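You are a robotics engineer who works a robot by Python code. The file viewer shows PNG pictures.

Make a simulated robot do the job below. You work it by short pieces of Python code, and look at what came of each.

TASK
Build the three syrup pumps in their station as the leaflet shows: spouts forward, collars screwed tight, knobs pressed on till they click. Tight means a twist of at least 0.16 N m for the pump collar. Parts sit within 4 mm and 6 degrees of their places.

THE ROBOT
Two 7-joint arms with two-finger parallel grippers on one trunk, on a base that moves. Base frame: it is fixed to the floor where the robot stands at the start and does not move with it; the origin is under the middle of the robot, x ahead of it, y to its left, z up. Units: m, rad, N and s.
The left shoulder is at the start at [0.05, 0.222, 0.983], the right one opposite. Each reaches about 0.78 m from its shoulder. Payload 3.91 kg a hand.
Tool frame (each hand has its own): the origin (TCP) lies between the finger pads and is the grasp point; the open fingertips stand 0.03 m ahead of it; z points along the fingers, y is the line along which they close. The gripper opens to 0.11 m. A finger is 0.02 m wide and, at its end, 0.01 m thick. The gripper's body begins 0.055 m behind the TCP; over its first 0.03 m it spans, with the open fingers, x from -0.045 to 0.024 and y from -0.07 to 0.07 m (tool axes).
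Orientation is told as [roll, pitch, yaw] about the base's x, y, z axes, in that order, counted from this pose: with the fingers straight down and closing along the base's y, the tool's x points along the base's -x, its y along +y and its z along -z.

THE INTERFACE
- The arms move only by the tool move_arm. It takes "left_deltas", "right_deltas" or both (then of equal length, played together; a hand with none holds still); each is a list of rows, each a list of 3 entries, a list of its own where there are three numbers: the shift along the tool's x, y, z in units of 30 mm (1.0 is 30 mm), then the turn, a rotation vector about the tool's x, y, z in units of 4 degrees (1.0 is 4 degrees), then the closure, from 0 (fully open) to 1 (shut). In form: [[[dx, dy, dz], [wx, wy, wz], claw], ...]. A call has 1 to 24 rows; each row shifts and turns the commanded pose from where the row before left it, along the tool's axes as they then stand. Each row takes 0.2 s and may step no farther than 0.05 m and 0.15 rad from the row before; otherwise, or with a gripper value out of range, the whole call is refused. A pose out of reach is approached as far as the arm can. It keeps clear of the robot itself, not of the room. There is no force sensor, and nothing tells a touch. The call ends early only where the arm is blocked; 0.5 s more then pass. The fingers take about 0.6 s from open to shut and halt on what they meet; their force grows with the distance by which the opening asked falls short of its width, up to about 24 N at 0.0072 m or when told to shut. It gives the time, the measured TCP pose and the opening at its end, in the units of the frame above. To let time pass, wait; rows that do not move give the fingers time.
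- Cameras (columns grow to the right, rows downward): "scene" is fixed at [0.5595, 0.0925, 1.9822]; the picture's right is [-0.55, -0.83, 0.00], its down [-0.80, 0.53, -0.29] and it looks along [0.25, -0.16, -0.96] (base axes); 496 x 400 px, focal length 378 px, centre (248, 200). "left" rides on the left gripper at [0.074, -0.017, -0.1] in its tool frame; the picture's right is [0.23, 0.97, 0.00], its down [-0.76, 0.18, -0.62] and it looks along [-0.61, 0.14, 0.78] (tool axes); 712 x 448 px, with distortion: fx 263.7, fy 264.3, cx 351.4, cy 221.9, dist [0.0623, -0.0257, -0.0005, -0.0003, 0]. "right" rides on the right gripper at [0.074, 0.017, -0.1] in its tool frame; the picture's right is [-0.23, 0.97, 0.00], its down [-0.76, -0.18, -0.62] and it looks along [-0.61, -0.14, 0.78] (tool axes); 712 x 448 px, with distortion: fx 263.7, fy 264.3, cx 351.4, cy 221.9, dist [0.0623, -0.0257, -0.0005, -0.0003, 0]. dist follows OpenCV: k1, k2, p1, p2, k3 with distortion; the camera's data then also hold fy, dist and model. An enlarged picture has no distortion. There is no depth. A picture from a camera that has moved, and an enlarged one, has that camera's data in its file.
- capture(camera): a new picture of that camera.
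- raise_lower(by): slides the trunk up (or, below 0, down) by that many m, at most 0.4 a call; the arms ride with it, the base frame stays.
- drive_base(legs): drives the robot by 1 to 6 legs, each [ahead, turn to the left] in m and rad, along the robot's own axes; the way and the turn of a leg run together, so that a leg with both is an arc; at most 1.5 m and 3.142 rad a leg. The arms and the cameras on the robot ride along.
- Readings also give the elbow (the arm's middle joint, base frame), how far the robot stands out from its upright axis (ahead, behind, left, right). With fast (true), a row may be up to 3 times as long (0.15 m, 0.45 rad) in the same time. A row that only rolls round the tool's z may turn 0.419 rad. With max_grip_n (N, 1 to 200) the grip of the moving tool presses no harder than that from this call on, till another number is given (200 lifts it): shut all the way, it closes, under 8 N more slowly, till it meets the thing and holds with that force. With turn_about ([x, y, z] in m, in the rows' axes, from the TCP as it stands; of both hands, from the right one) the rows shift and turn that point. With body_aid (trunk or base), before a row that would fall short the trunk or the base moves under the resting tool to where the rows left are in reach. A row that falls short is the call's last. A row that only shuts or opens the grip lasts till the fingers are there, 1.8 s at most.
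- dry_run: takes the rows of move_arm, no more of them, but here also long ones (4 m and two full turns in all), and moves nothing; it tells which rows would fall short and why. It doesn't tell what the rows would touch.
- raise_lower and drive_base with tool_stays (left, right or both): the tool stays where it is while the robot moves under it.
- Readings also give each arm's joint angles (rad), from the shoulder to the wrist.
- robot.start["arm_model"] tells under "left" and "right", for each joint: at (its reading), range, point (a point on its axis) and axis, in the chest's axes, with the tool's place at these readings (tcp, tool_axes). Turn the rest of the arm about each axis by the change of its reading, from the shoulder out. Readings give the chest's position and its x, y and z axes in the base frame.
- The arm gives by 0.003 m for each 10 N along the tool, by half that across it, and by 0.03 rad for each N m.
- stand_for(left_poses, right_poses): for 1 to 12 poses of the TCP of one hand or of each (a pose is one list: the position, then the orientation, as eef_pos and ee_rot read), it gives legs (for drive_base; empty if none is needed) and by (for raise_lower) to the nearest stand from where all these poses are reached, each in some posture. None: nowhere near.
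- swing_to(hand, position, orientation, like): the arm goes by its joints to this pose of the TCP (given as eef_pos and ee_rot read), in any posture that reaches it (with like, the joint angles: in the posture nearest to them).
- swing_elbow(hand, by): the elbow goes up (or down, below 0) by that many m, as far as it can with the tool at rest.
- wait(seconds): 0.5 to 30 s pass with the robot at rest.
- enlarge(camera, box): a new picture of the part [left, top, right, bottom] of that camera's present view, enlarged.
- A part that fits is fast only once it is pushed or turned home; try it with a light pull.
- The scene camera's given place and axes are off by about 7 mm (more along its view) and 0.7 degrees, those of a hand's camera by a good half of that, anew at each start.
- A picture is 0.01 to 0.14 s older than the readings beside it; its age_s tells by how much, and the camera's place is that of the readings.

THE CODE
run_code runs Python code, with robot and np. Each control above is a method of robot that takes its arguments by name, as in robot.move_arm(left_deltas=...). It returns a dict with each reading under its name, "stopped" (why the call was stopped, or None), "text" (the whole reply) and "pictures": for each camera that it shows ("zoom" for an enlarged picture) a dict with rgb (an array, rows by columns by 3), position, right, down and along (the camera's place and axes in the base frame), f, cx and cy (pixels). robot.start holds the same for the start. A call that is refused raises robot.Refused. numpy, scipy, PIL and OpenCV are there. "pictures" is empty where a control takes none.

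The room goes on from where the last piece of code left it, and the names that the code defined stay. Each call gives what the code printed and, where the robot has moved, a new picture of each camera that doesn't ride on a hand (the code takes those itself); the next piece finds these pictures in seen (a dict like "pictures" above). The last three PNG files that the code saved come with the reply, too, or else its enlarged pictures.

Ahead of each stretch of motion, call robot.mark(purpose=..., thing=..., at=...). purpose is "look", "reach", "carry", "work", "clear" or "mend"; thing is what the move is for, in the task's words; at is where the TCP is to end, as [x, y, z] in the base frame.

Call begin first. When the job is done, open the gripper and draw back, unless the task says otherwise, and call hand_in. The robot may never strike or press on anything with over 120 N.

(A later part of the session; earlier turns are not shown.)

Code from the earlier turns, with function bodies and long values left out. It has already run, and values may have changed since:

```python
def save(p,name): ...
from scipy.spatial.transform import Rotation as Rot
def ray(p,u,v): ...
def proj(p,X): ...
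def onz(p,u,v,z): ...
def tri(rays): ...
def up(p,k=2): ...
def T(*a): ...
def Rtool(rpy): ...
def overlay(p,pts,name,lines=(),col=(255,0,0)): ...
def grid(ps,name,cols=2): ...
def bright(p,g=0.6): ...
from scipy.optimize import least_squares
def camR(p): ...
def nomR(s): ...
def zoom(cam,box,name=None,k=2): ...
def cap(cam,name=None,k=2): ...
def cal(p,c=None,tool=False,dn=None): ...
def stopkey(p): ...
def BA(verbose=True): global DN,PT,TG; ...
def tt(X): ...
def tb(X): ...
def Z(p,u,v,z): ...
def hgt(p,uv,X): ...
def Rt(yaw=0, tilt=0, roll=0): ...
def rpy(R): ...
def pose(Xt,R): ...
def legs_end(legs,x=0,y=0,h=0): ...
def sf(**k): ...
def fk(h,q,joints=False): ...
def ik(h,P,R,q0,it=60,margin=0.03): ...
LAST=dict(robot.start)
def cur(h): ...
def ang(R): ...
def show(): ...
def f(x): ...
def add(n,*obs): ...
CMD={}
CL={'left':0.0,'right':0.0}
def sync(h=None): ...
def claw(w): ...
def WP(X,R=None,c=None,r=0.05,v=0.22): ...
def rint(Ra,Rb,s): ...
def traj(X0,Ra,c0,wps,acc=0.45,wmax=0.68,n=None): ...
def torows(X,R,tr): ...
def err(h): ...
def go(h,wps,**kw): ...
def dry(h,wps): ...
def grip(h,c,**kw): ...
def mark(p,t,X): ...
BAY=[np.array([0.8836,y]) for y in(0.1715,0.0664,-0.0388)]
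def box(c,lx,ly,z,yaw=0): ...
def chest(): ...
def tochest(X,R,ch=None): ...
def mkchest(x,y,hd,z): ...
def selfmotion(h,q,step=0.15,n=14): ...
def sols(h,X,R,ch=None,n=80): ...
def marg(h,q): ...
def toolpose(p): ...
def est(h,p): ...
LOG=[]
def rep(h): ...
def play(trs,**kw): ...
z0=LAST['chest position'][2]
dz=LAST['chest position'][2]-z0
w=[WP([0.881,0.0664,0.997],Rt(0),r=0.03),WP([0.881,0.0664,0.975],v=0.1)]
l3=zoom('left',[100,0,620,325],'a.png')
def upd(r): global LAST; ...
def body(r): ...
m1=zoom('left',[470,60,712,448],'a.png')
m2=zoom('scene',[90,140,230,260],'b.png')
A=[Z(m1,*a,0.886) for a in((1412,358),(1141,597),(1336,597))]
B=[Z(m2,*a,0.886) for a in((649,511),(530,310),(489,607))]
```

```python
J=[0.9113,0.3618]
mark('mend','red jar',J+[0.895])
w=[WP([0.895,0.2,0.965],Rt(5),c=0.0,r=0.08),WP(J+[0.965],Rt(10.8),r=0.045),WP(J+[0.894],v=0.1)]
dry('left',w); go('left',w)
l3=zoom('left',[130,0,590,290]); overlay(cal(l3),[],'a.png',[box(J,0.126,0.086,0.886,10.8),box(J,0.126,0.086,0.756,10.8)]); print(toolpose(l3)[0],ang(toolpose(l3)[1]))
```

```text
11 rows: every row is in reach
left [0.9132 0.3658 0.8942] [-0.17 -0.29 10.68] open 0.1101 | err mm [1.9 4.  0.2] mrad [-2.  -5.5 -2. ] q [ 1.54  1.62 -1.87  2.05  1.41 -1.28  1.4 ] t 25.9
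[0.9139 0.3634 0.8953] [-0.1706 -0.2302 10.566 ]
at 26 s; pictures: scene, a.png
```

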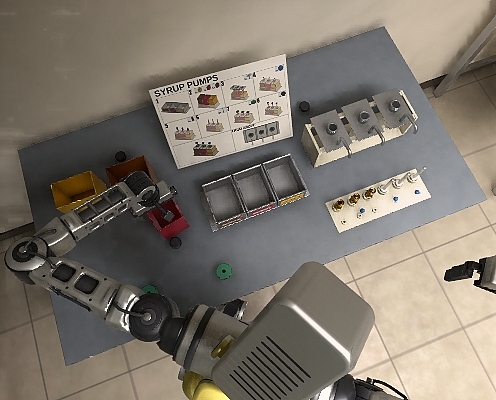

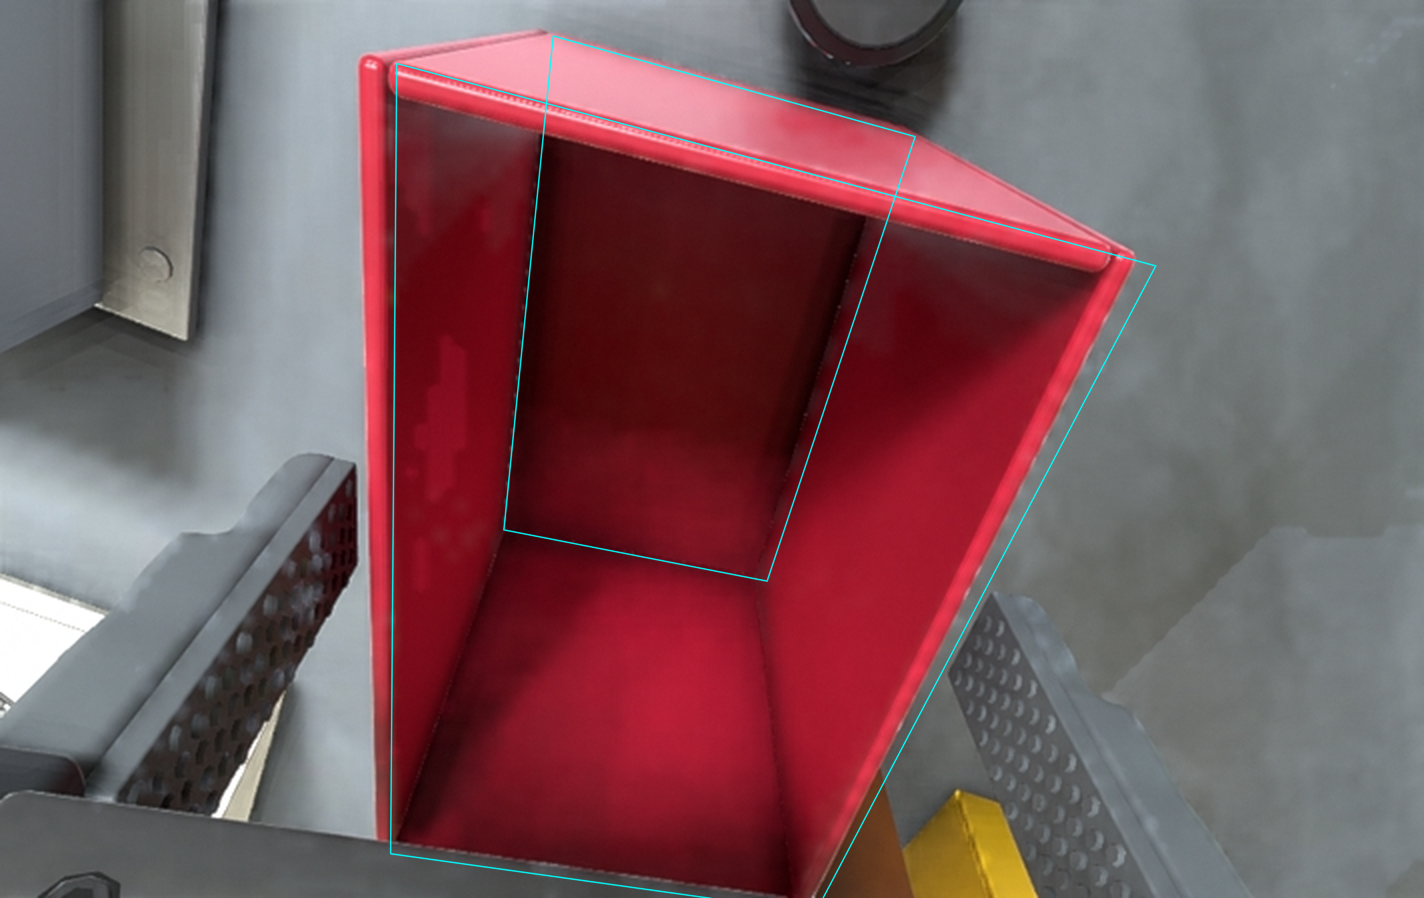

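```python
l4=zoom('left',[130,0,590,290]); overlay(cal(l4),[],'a.png',[box(J,0.126,0.086,0.886,10.8),box(J,0.126,0.086,0.756,10.8)]); print(toolpose(l4)[0],ang(toolpose(l4)[1]))
```

```text
[0.9139 0.3634 0.8953] [-0.1706 -0.2302 10.566 ]
at 26 s; pictures: a.png
```

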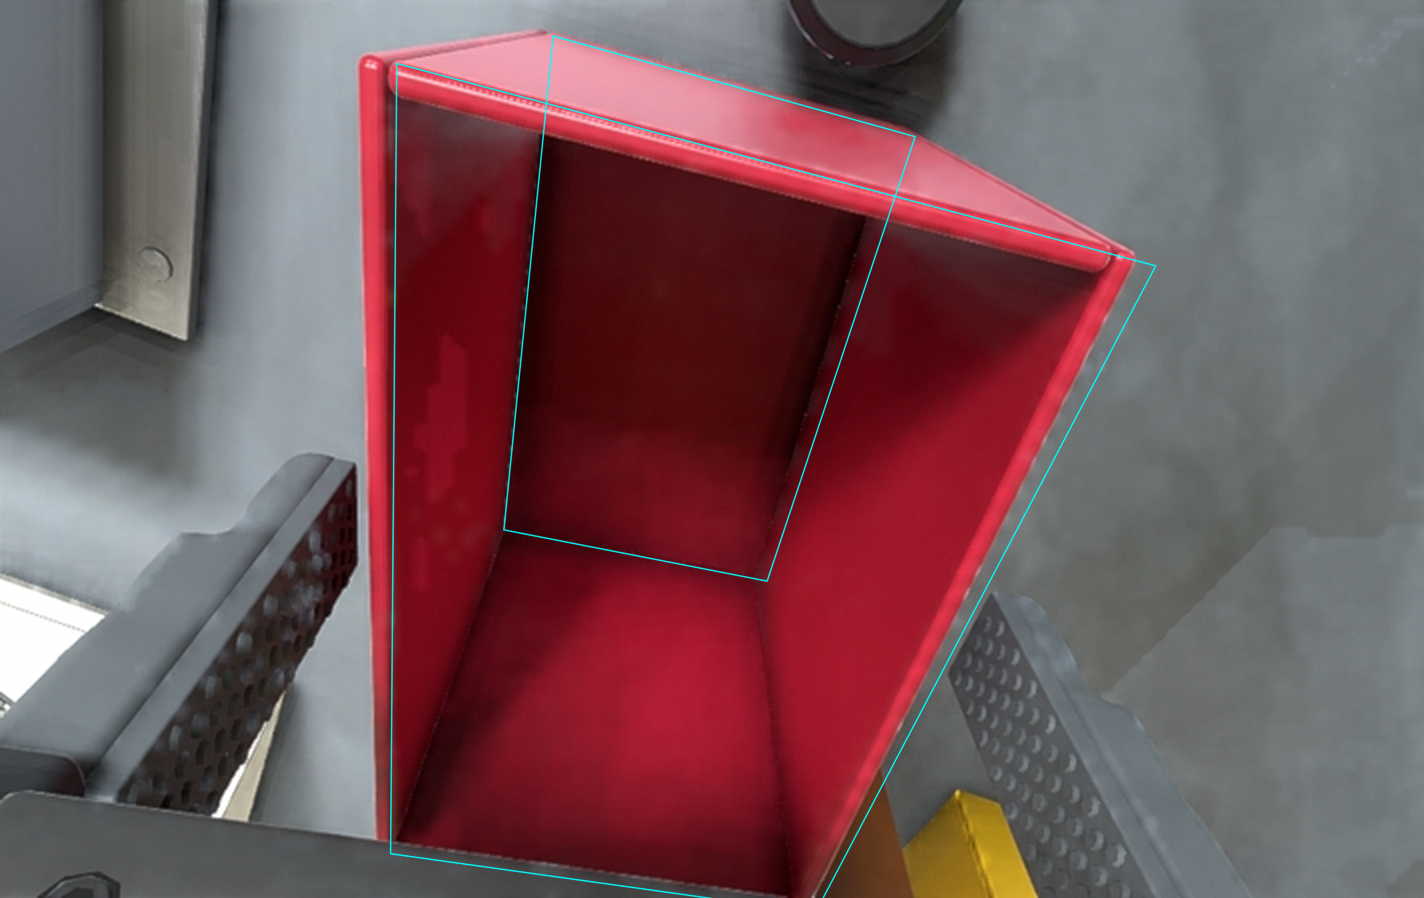

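```python
X,R=CMD['left']
play({'left':[dict(X=X+[0,-0.002,0],R=R,c=claw(0.1)),dict(X=X+[0,-0.002,0],R=R,c=claw(0.09)),dict(X=X+[0,-0.002,0],R=R,c=1.0)]})
l4=zoom('left',[130,0,590,290]); overlay(cal(l4),[],'a.png',[box(J,0.126,0.086,0.886,10.8),box(J,0.126,0.086,0.756,10.8)]); print(toolpose(l4)[0],ang(toolpose(l4)[1]))
```

```text
left [0.9134 0.3619 0.8946] [-0.06 -0.29 10.68] open 0.0854 | err mm [2.1 2.1 0.6] mrad [-0.1 -5.1 -2. ] q [ 1.54  1.61 -1.87  2.05  1.41 -1.28  1.4 ] t 27.3
[0.9145 0.3611 0.8951] [-0.1407 -0.195  10.7079]
at 27 s; pictures: scene, a.png
```

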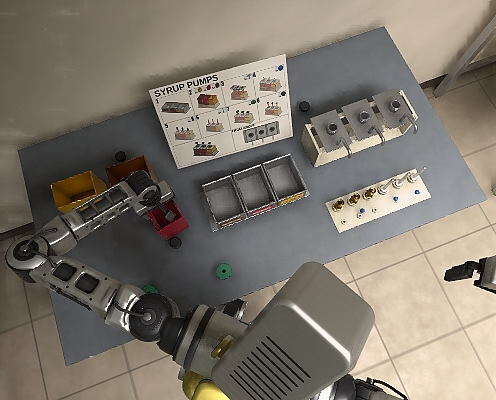

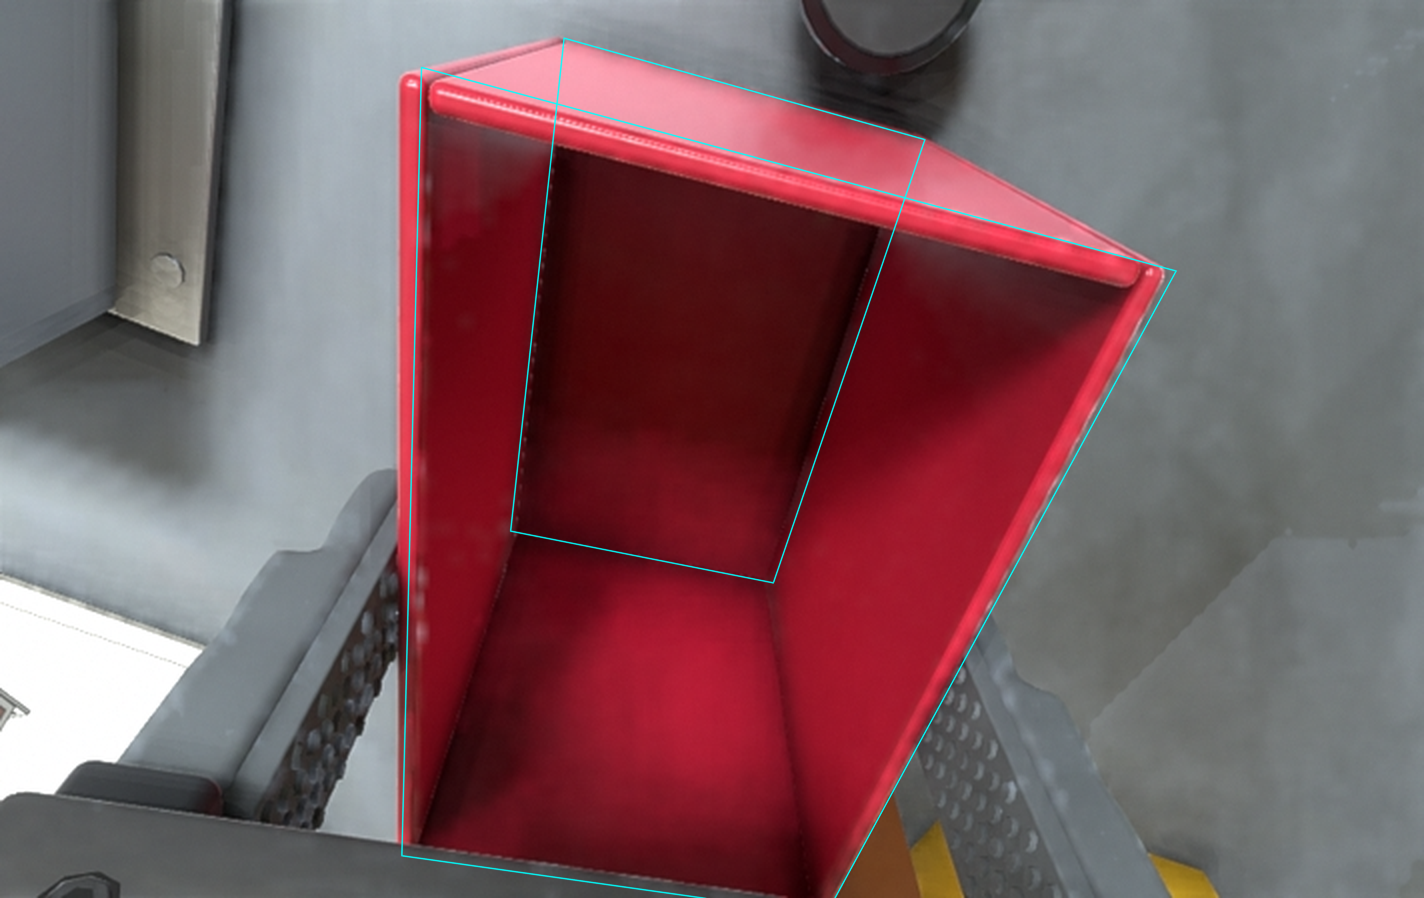

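```python
mark('carry','red jar',[0.886,0.0664,0.899])
X,R=CMD['left']; Rj=Rot.from_euler('z',-10.8,degrees=True).as_matrix()@R
w=[WP([X[0],X[1],0.995],r=0.04,v=0.15),WP([0.8845,0.0664,0.995],Rj,r=0.025),WP([0.8845,0.0664,0.972],v=0.06)]
dry('left',w); go('left',w)
l4=zoom('left',[100,0,620,325]); overlay(cal(l4),[],'a.png',[box(b,0.141,0.1,0.825) for b in BAY]); print(toolpose(l4)[0],ang(toolpose(l4)[1]))
r4=zoom('right',[510,0,712,180],'b.png')
```

```text
12 rows: every row is in reach
left [0.8847 0.0687 0.971 ] [-0.06 -0.34 -0.03] open 0.0854 | err mm [ 0.2  2.3 -1. ] mrad [-1.  -6.  -0.5] q [ 1.67  0.67 -1.76  1.55  1.65 -1.45  1.63] t 30.3
[0.8874 0.0677 0.972 ] [ 0.0086 -0.3117 -0.1989]
at 30 s; pictures: scene, a.png, b.png
```

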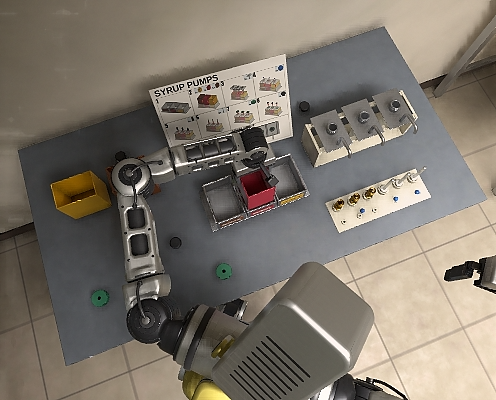

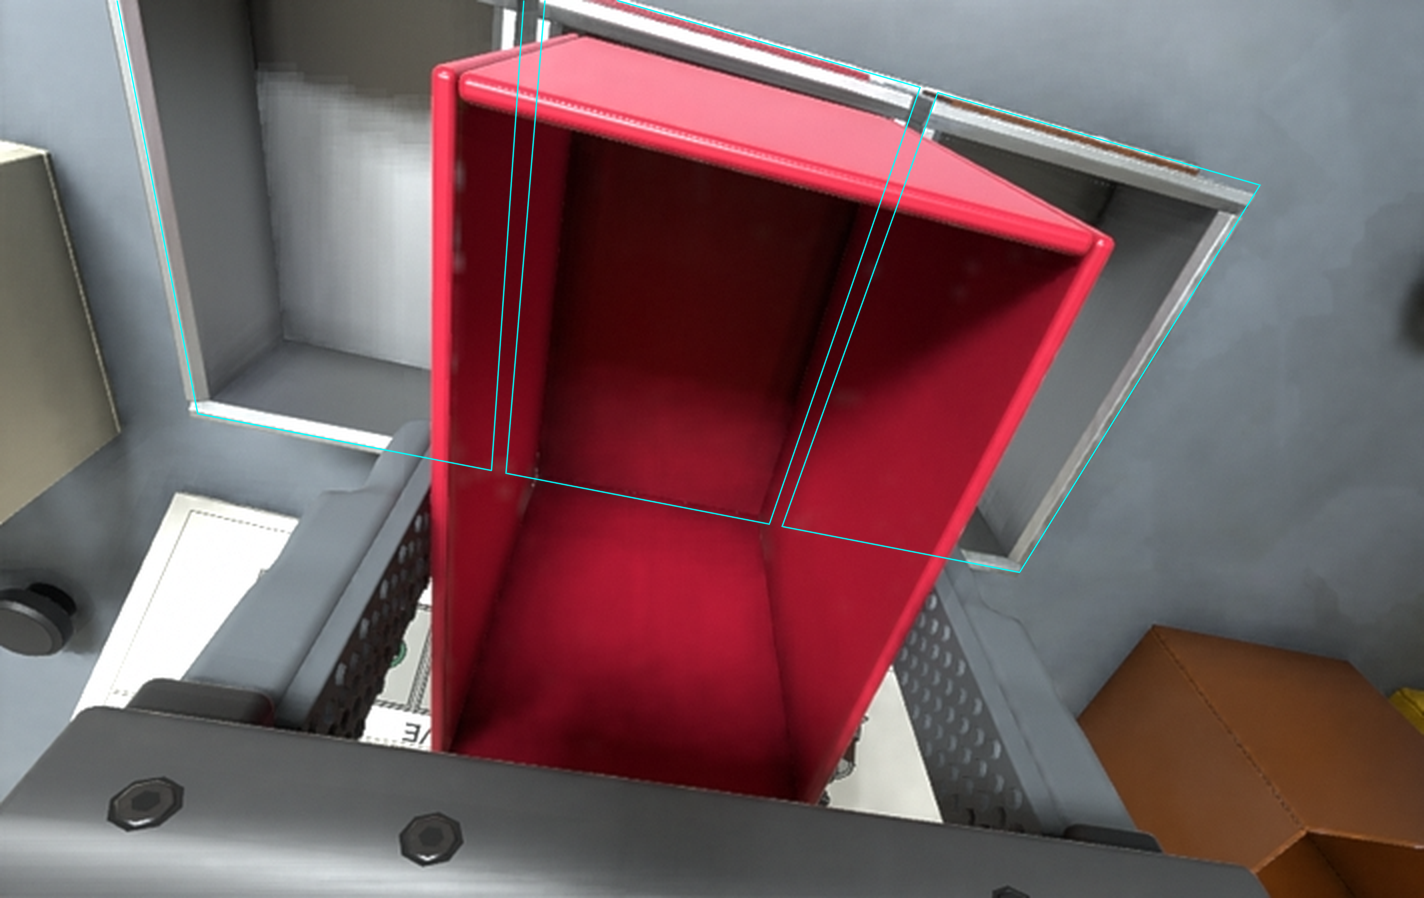

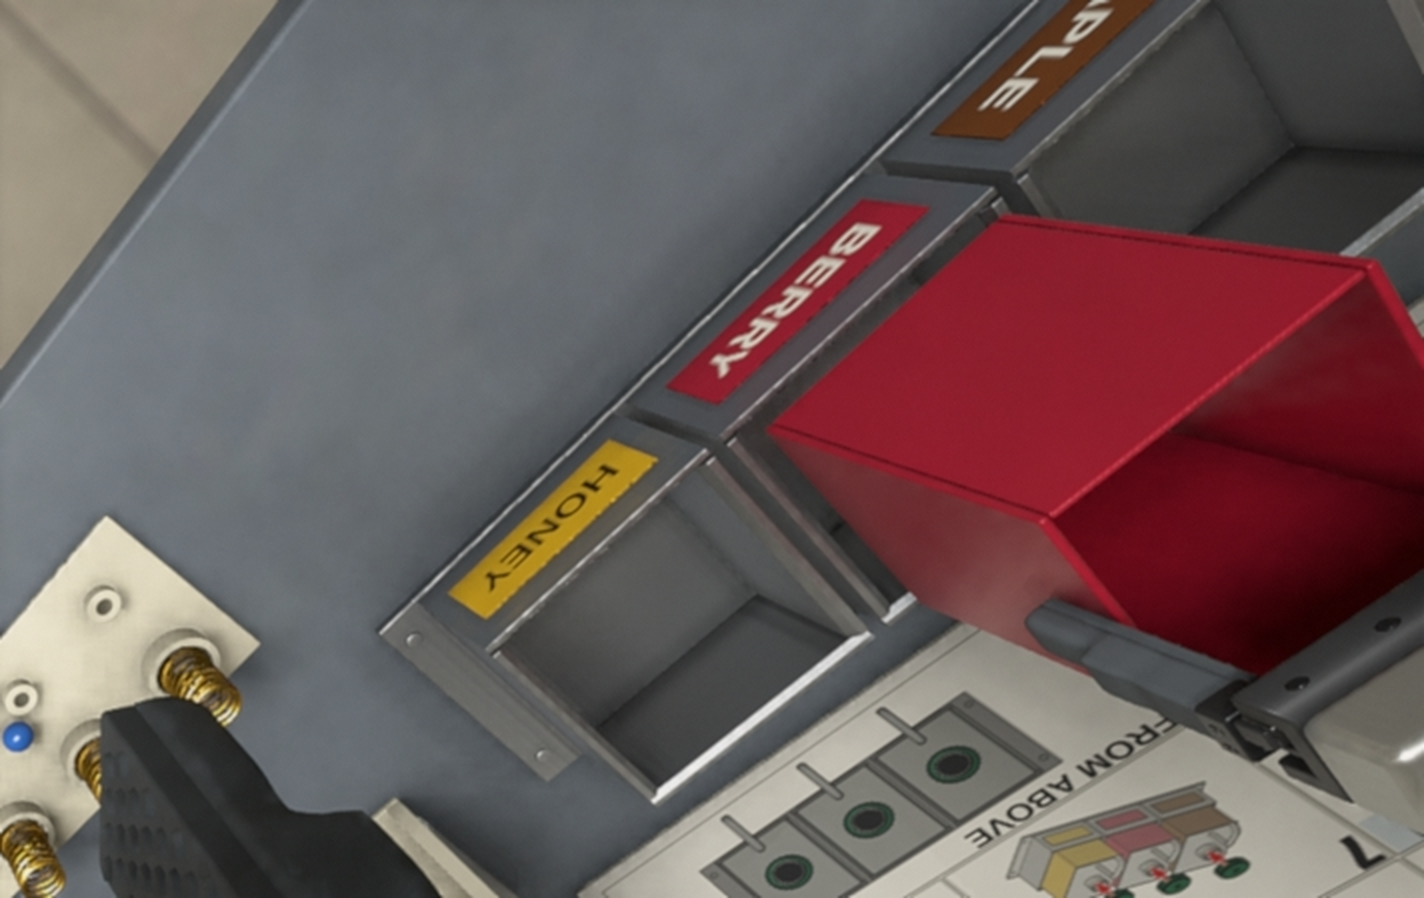

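```python
def loc(p,obs,sp=0.003,sr=0.002,px=1.5):
    # refine one picture's pose from known table-frame points; returns the calibrated, refined picture and the shift
    def res(x):
        q=cal(p,dn=x); return np.concatenate([((proj(q,tb(np.array([o[0] for o in obs])))-np.array([o[1:] for o in obs]))/px).ravel(),x[:3]/sp,x[3:]/sr])
    s=least_squares(res,np.zeros(6),x_scale=1e-3); print('loc shift mm',np.round(tt(s.x[:3])*1000,1),'mrad',np.round(tt(s.x[3:])*1000,1),'res px',np.round(s.fun[:-6]*px,1))
    return cal(p,dn=s.x)
def P_(n): return tt(PT[n])
ql=loc(l4,[([0.9535,-0.0895,0.825],190,413),([0.9535,0.2222,0.825],1018,572),([0.8137,0.2222,0.825],1255,190)])
qr=loc(r4,[(P_('trayFL'),106,516),(P_('trayBL'),259,642),(P_('ring1'),104,605),(P_('stFR'),378,630),(P_('labH'),487,619),(P_('labB'),719,405),(P_('labB2'),930,207),(P_('labM'),1005,140),(P_('b3BR'),654,802),(P_('b3BL'),872,636)])
for a,b in (((578,35),(768,430)),((893,118),(998,214)),((433,66),(1042,523)),((1114,240),(1372,262))):
    X,e=tri([ray(ql,*a),ray(qr,*b)]); print(tt(X),np.round(np.array(e)*1000,1))
```

```text
loc shift mm [-0.7  1.2 -0.4] mrad [0.4 0.1 0.2] res px [ 0.3 -0.  -0.3  0.5  0.1 -0.4]
loc shift mm [ 1.7  0.3 -0.5] mrad [-0.9 -0.7  0.8] res px [ 0.6 -1.7  0.9  0.6  0.2  0.5  0.8  2.5 -1.2  0.4 -0.8 -0.8  0.5  0.3 -0.5 -1.1  1.3  0.1 -1.1 -0.3]
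[0.8215 0.0269 0.8337] [1. 1.]
[0.8203 0.1111 0.8316] [0.6 0.6]
[0.8216 0.0256 0.9629] [0. 0.]
[0.8208 0.111  0.9623] [1. 1.]
at 30 s; pictures: none, as the robot has not moved
```

```python
X,R=CMD['left']
go('left',[WP([X[0],X[1]-0.0018,0.966],r=0.003,v=0.04),WP([X[0],X[1]-0.0018,0.95],r=0.003,v=0.04),WP([X[0],X[1]-0.0018,0.8985],v=0.07)])
l5=zoom('left',[100,0,620,325],'a.png'); r5=zoom('right',[510,0,712,180],'b.png')
```

```text
left [0.8862 0.0649 0.9006] [ 0.46 -0.29 -0.32] open 0.0854 | err mm [1.7 0.3 2.1] mrad [ 8.  -5.  -5.5] q [ 1.54  0.62 -1.81  1.48  1.56 -1.32  1.62] t 32.0
at 32 s; pictures: scene, a.png, b.png
```

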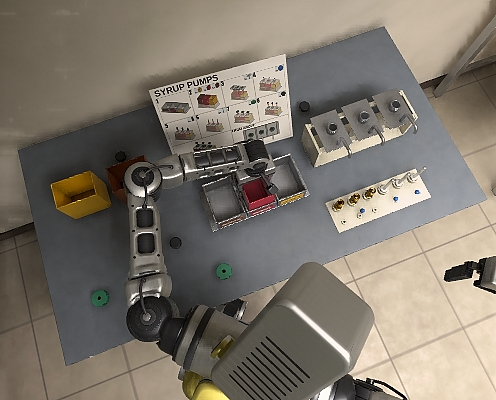

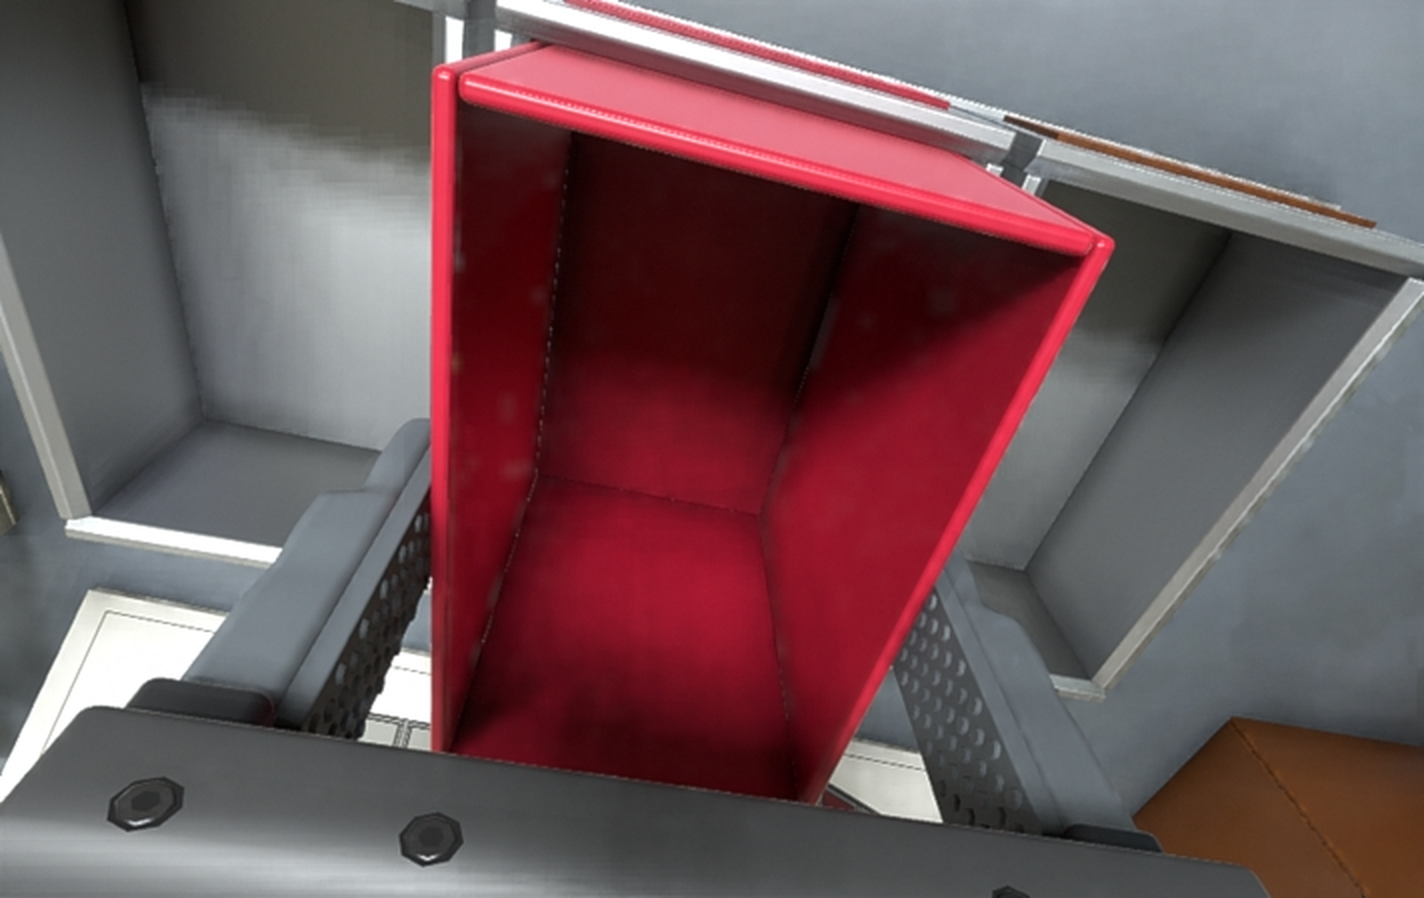

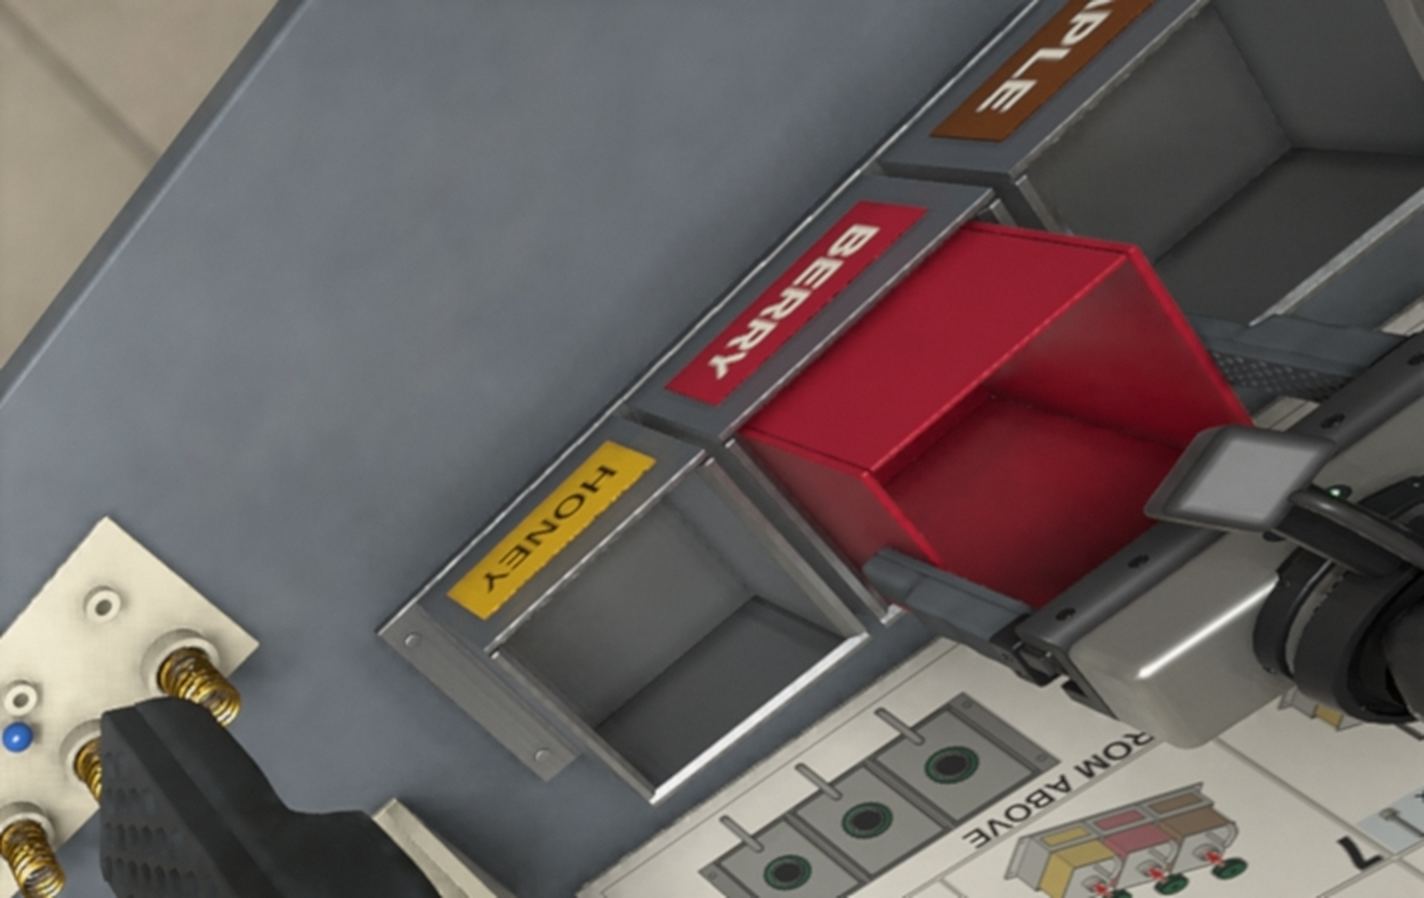

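```python
X,R=CMD['left']
mark('clear','red jar',[X[0],X[1],0.95])
grip('left',claw(0.098))
J=[1.0518,0.4218]
mark('reach','brown jar',J+[0.894])
w=[WP([X[0],X[1],0.965],r=0.035,v=0.15),WP([J[0]-0.001,J[1]-0.001,0.965],Rt(-90,0),c=0,r=0.035),WP([J[0]-0.001,J[1]-0.001,0.894],v=0.08)]
dry('left',w); go('left',w)
l4=zoom('left',[130,0,590,290]); overlay(cal(l4),[],'a.png',[box(J,0.126,0.086,0.886,90),box(J,0.126,0.086,0.756,90)]); print(toolpose(l4)[0],ang(toolpose(l4)[1]))
```

```text
left [0.8851 0.0636 0.8983] [ 0.06 -0.11  0.26] open 0.0977 | err mm [ 0.6 -1.  -0.2] mrad [ 1.  -2.   4.5] q [ 1.53  0.62 -1.8   1.48  1.56 -1.31  1.63] t 32.6
18 rows: every row is in reach
left [1.0532 0.4214 0.893 ] [  0.11   0.   -89.7 ] open 0.11 | err mm [ 2.4  0.6 -1. ] mrad [ 0.  -2.   5.3] q [ 1.53  1.47 -1.83  1.41  1.61 -1.27 -0.87] t 36.7
[1.0533 0.4208 0.8941] [  0.1521   0.0383 -89.669 ]
at 37 s; pictures: scene, a.png
```

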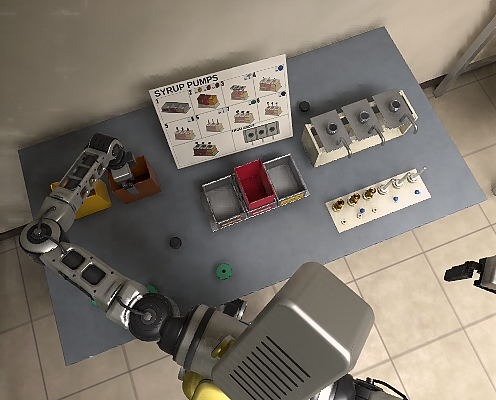

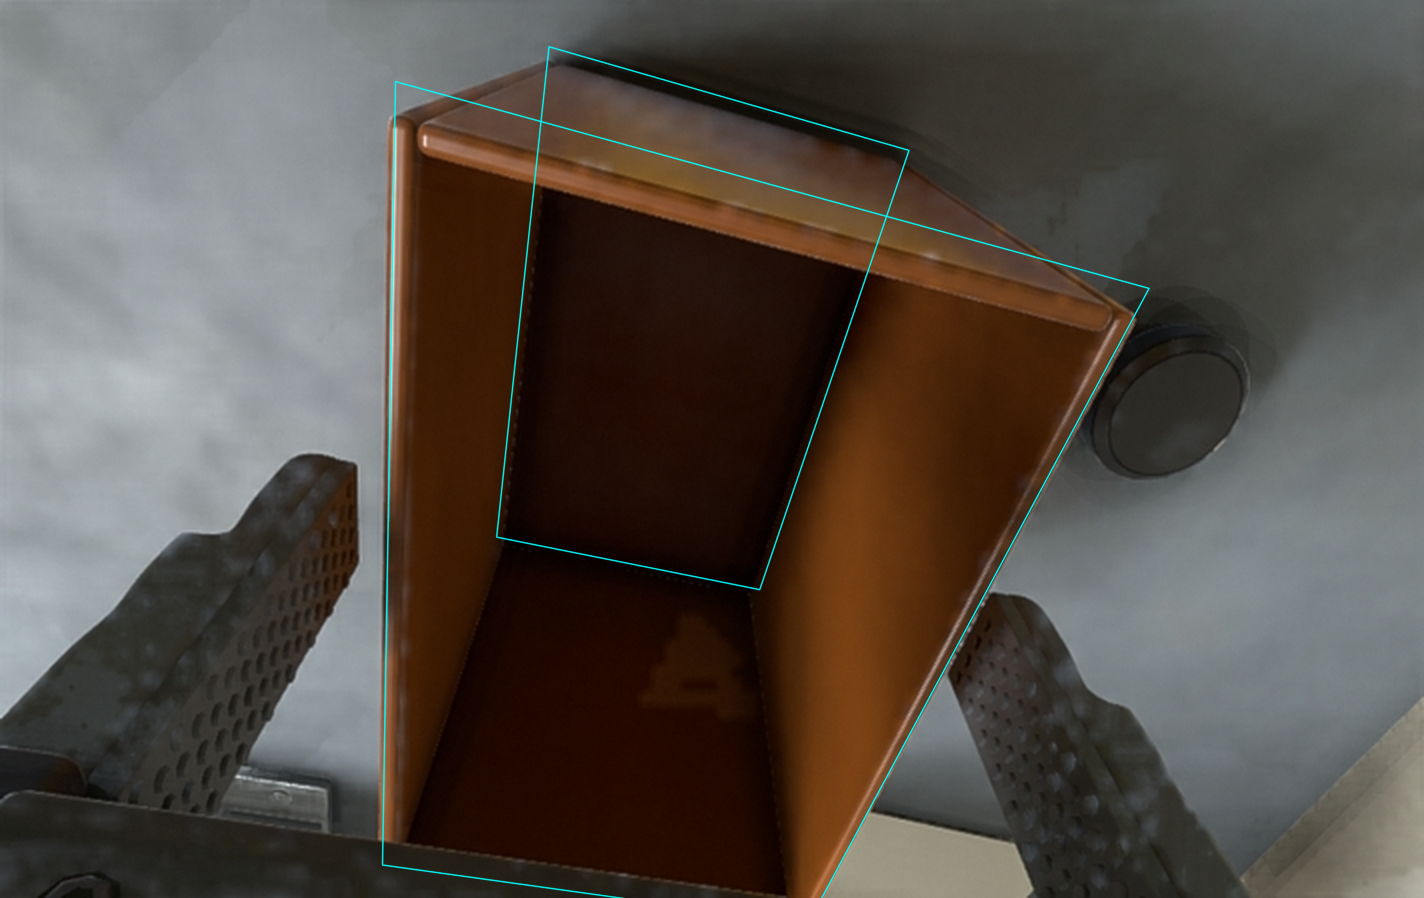

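```python
X,R=CMD['left']
play({'left':[dict(X=X+[-0.001,0,0],R=R,c=claw(0.1)),dict(X=X+[-0.0015,0,0],R=R,c=claw(0.09)),dict(X=X+[-0.0015,0,0],R=R,c=1.0)]})
def ontoolz(p,u,v,z):
    o,d=ray(cal(p,tool=True),u,v); return o+d*(z-o[2])/d[2]
l4b=zoom('left',[130,0,590,290],'a.png'); print(toolpose(l4b)[0],ang(toolpose(l4b)[1]))
for z in (0.006,0.007,0.008): print(z,'red',ontoolz(l4b,401,70,z),ontoolz(l4b,1166,268,z))
```

```text
left [1.049  0.4208 0.8937] [  0.23   0.   -89.7 ] open 0.086 | err mm [-0.3  0.  -0.3] mrad [ 0.  -4.   5.3] q [ 1.53  1.47 -1.83  1.42  1.61 -1.27 -0.87] t 38.0
[1.0516 0.4208 0.8941] [  0.1646   0.1513 -89.6168]
0.006 red [ 0.0655 -0.043   0.006 ] [0.0663 0.0414 0.006 ]
0.007 red [ 0.0654 -0.0433  0.007 ] [0.0662 0.0419 0.007 ]
0.008 red [ 0.0653 -0.0435  0.008 ] [0.0661 0.0425 0.008 ]
at 38 s; pictures: scene, a.png
```

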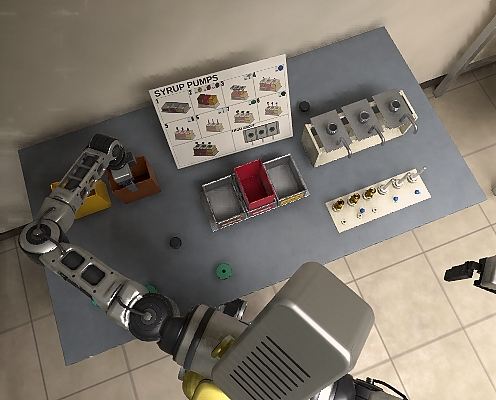

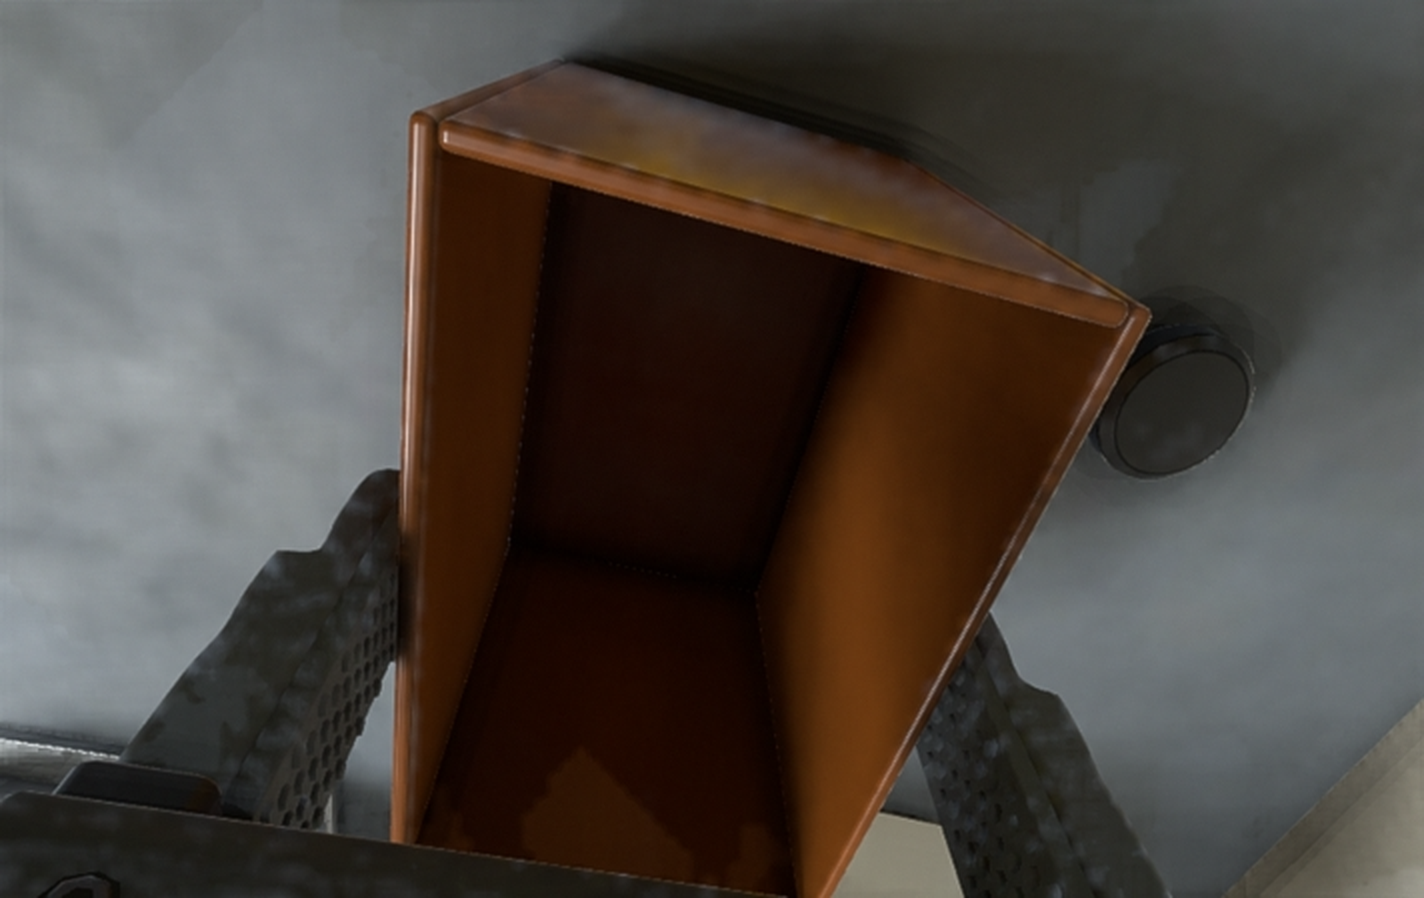

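```python
print(ontoolz(l4b,411,110,0.008),ontoolz(l4b,1151,306,0.008))
mark('carry','brown jar',[0.882,0.1715,0.898])
X,R=CMD['left']; Rj=Rot.from_euler('z',89.8,degrees=True).as_matrix()@R
w=[WP([X[0],X[1],0.995],r=0.045,v=0.15),WP([0.885,0.27,0.995],Rj,r=0.06),WP([0.8803,0.1705,0.995],Rj,r=0.022),WP([0.8803,0.1705,0.972],v=0.06)]
dry('left',w); go('left',w)
l4=zoom('left',[100,0,620,325]); overlay(cal(l4),[],'a.png',[box(b,0.141,0.1,0.825) for b in BAY]); print(toolpose(l4)[0],ang(toolpose(l4)[1]))
r4=zoom('right',[510,0,712,180],'b.png')
```

```text
[ 0.0621 -0.0425  0.008 ] [0.062  0.0431 0.008 ]
18 rows: every row is in reach
left [0.8805 0.1702 0.9716] [-0.17  0.   -0.03] open 0.086 | err mm [ 0.2 -0.3 -0.4] mrad [-3.   0.   2.9] q [ 1.69  1.01 -1.75  1.9   1.6  -1.47  1.64] t 42.0
[0.8824 0.1705 0.9722] [-0.2379 -0.1036 -0.0212]
at 42 s; pictures: scene, a.png, b.png
```

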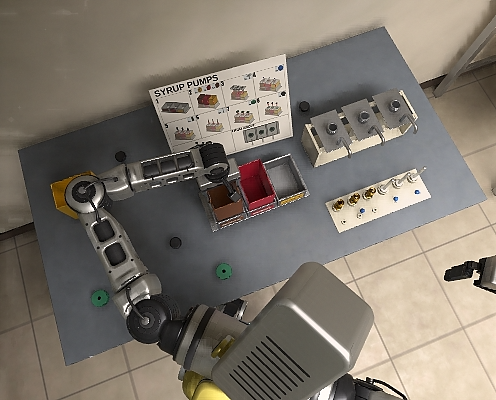

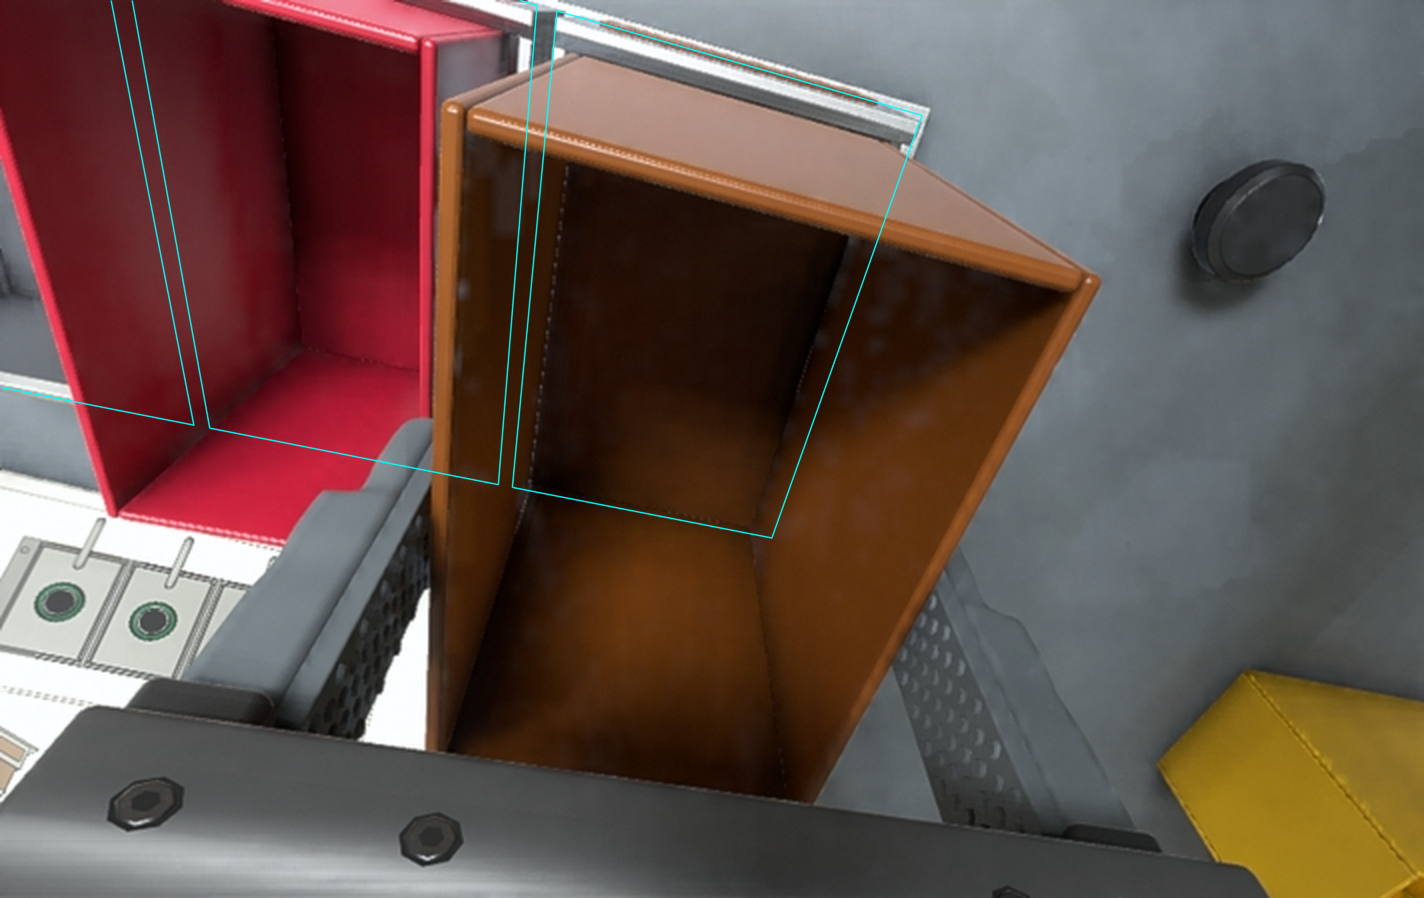

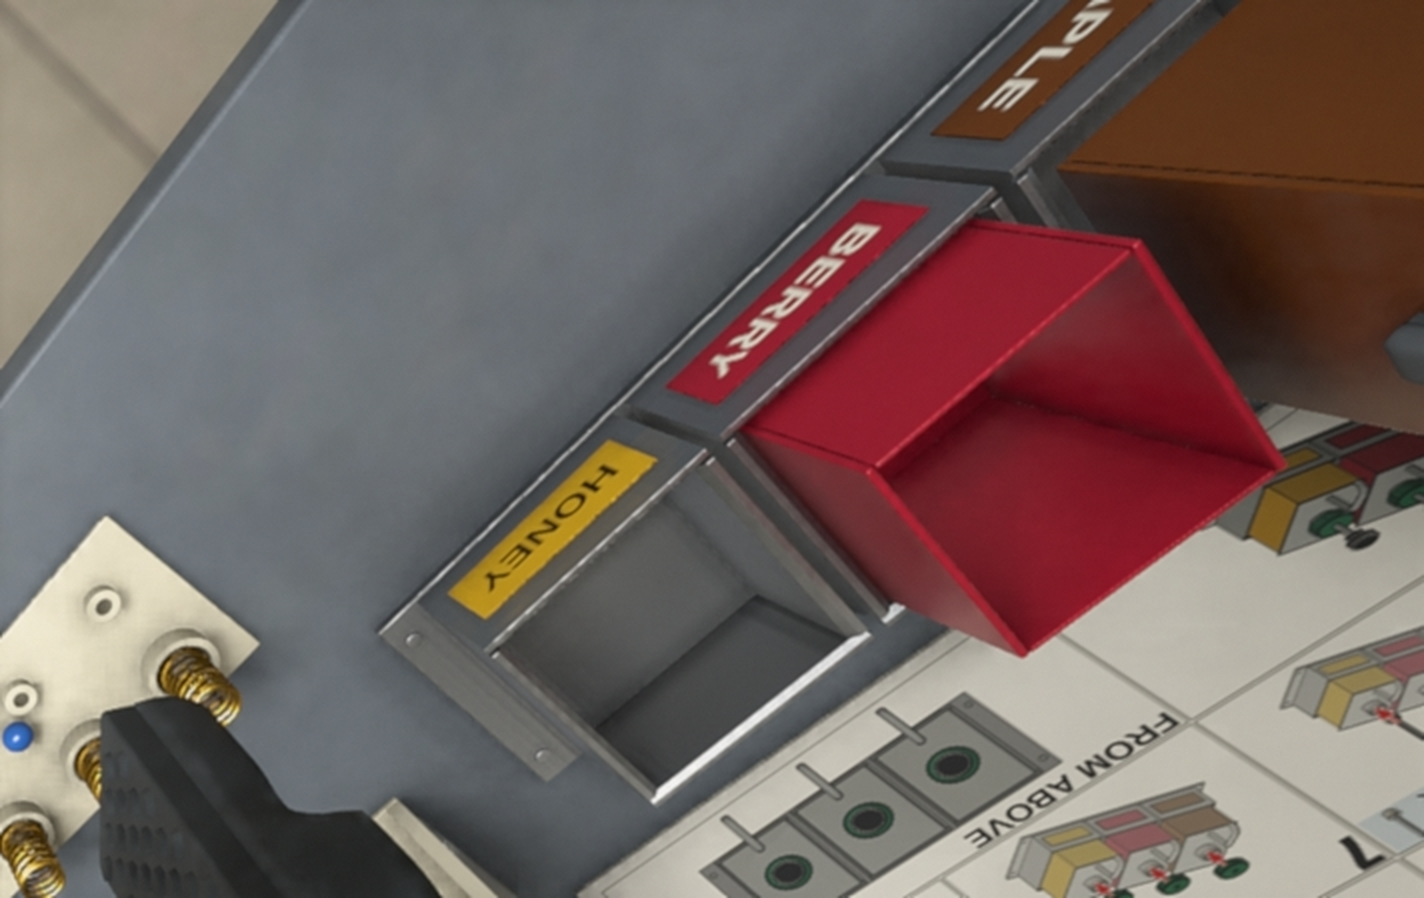

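```python
qr=loc(r4,[(P_('trayFL'),106,516),(P_('trayBL'),259,642),(P_('ring1'),104,605),(P_('stFR'),378,630),(P_('labH'),487,619),(P_('labB'),719,405),(P_('labB2'),930,207),(P_('labM'),1005,140),(P_('b3BR'),654,802),(P_('b3BL'),872,636)])
c,e=tri([ray(cal(l4),575,54),ray(qr,1057,168)]); c=tt(c); print(c,e,Z(l4,893,141,0.833))
print('red top',[tt(onz(qr,*a,0.890)) for a in((869,471),(1141,242),(1285,466),(1025,657))])
d=np.array([0.8206,0.1715-0.043])-c[:2]; print(d)
assert np.abs(d).max()<0.003
d=d*0.7; X,R=CMD['left']
go('left',[WP([X[0]+d[0],X[1]+d[1],0.966],r=0.003,v=0.04),WP([X[0]+d[0],X[1]+d[1],0.95],r=0.003,v=0.04),WP([X[0]+d[0],X[1]+d[1],0.8985],v=0.07)])
l5=zoom('left',[100,0,620,325],'a.png')
```

```text
loc shift mm [ 1.3 -0.6 -0.8] mrad [-1.2 -0.4  0.9] res px [ 0.6 -1.6  0.9  0.6  0.2  0.6  0.8  2.4 -1.3  0.5 -0.9 -0.8  0.5  0.3 -0.5 -1.1  1.3 -0.  -1.1 -0.4]
[0.8207 0.1278 0.8336] [0.00047775651341305374, 0.0004777565134130092] [0.8201 0.2142 0.833 ]
red top [array([0.8225, 0.0242, 0.89  ]), array([0.8227, 0.1087, 0.89  ]), array([0.9468, 0.1086, 0.89  ]), array([0.9475, 0.0244, 0.89  ])]
[-0.0001  0.0007]
left [0.8807 0.1704 0.9008] [-0.06 -0.34  0.31] open 0.086 | err mm [ 0.5 -0.6  2.3] mrad [-1.  -6.   8.9] q [ 1.53  0.98 -1.82  1.86  1.47 -1.31  1.66] t 43.7
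at 44 s; pictures: scene, a.png
```

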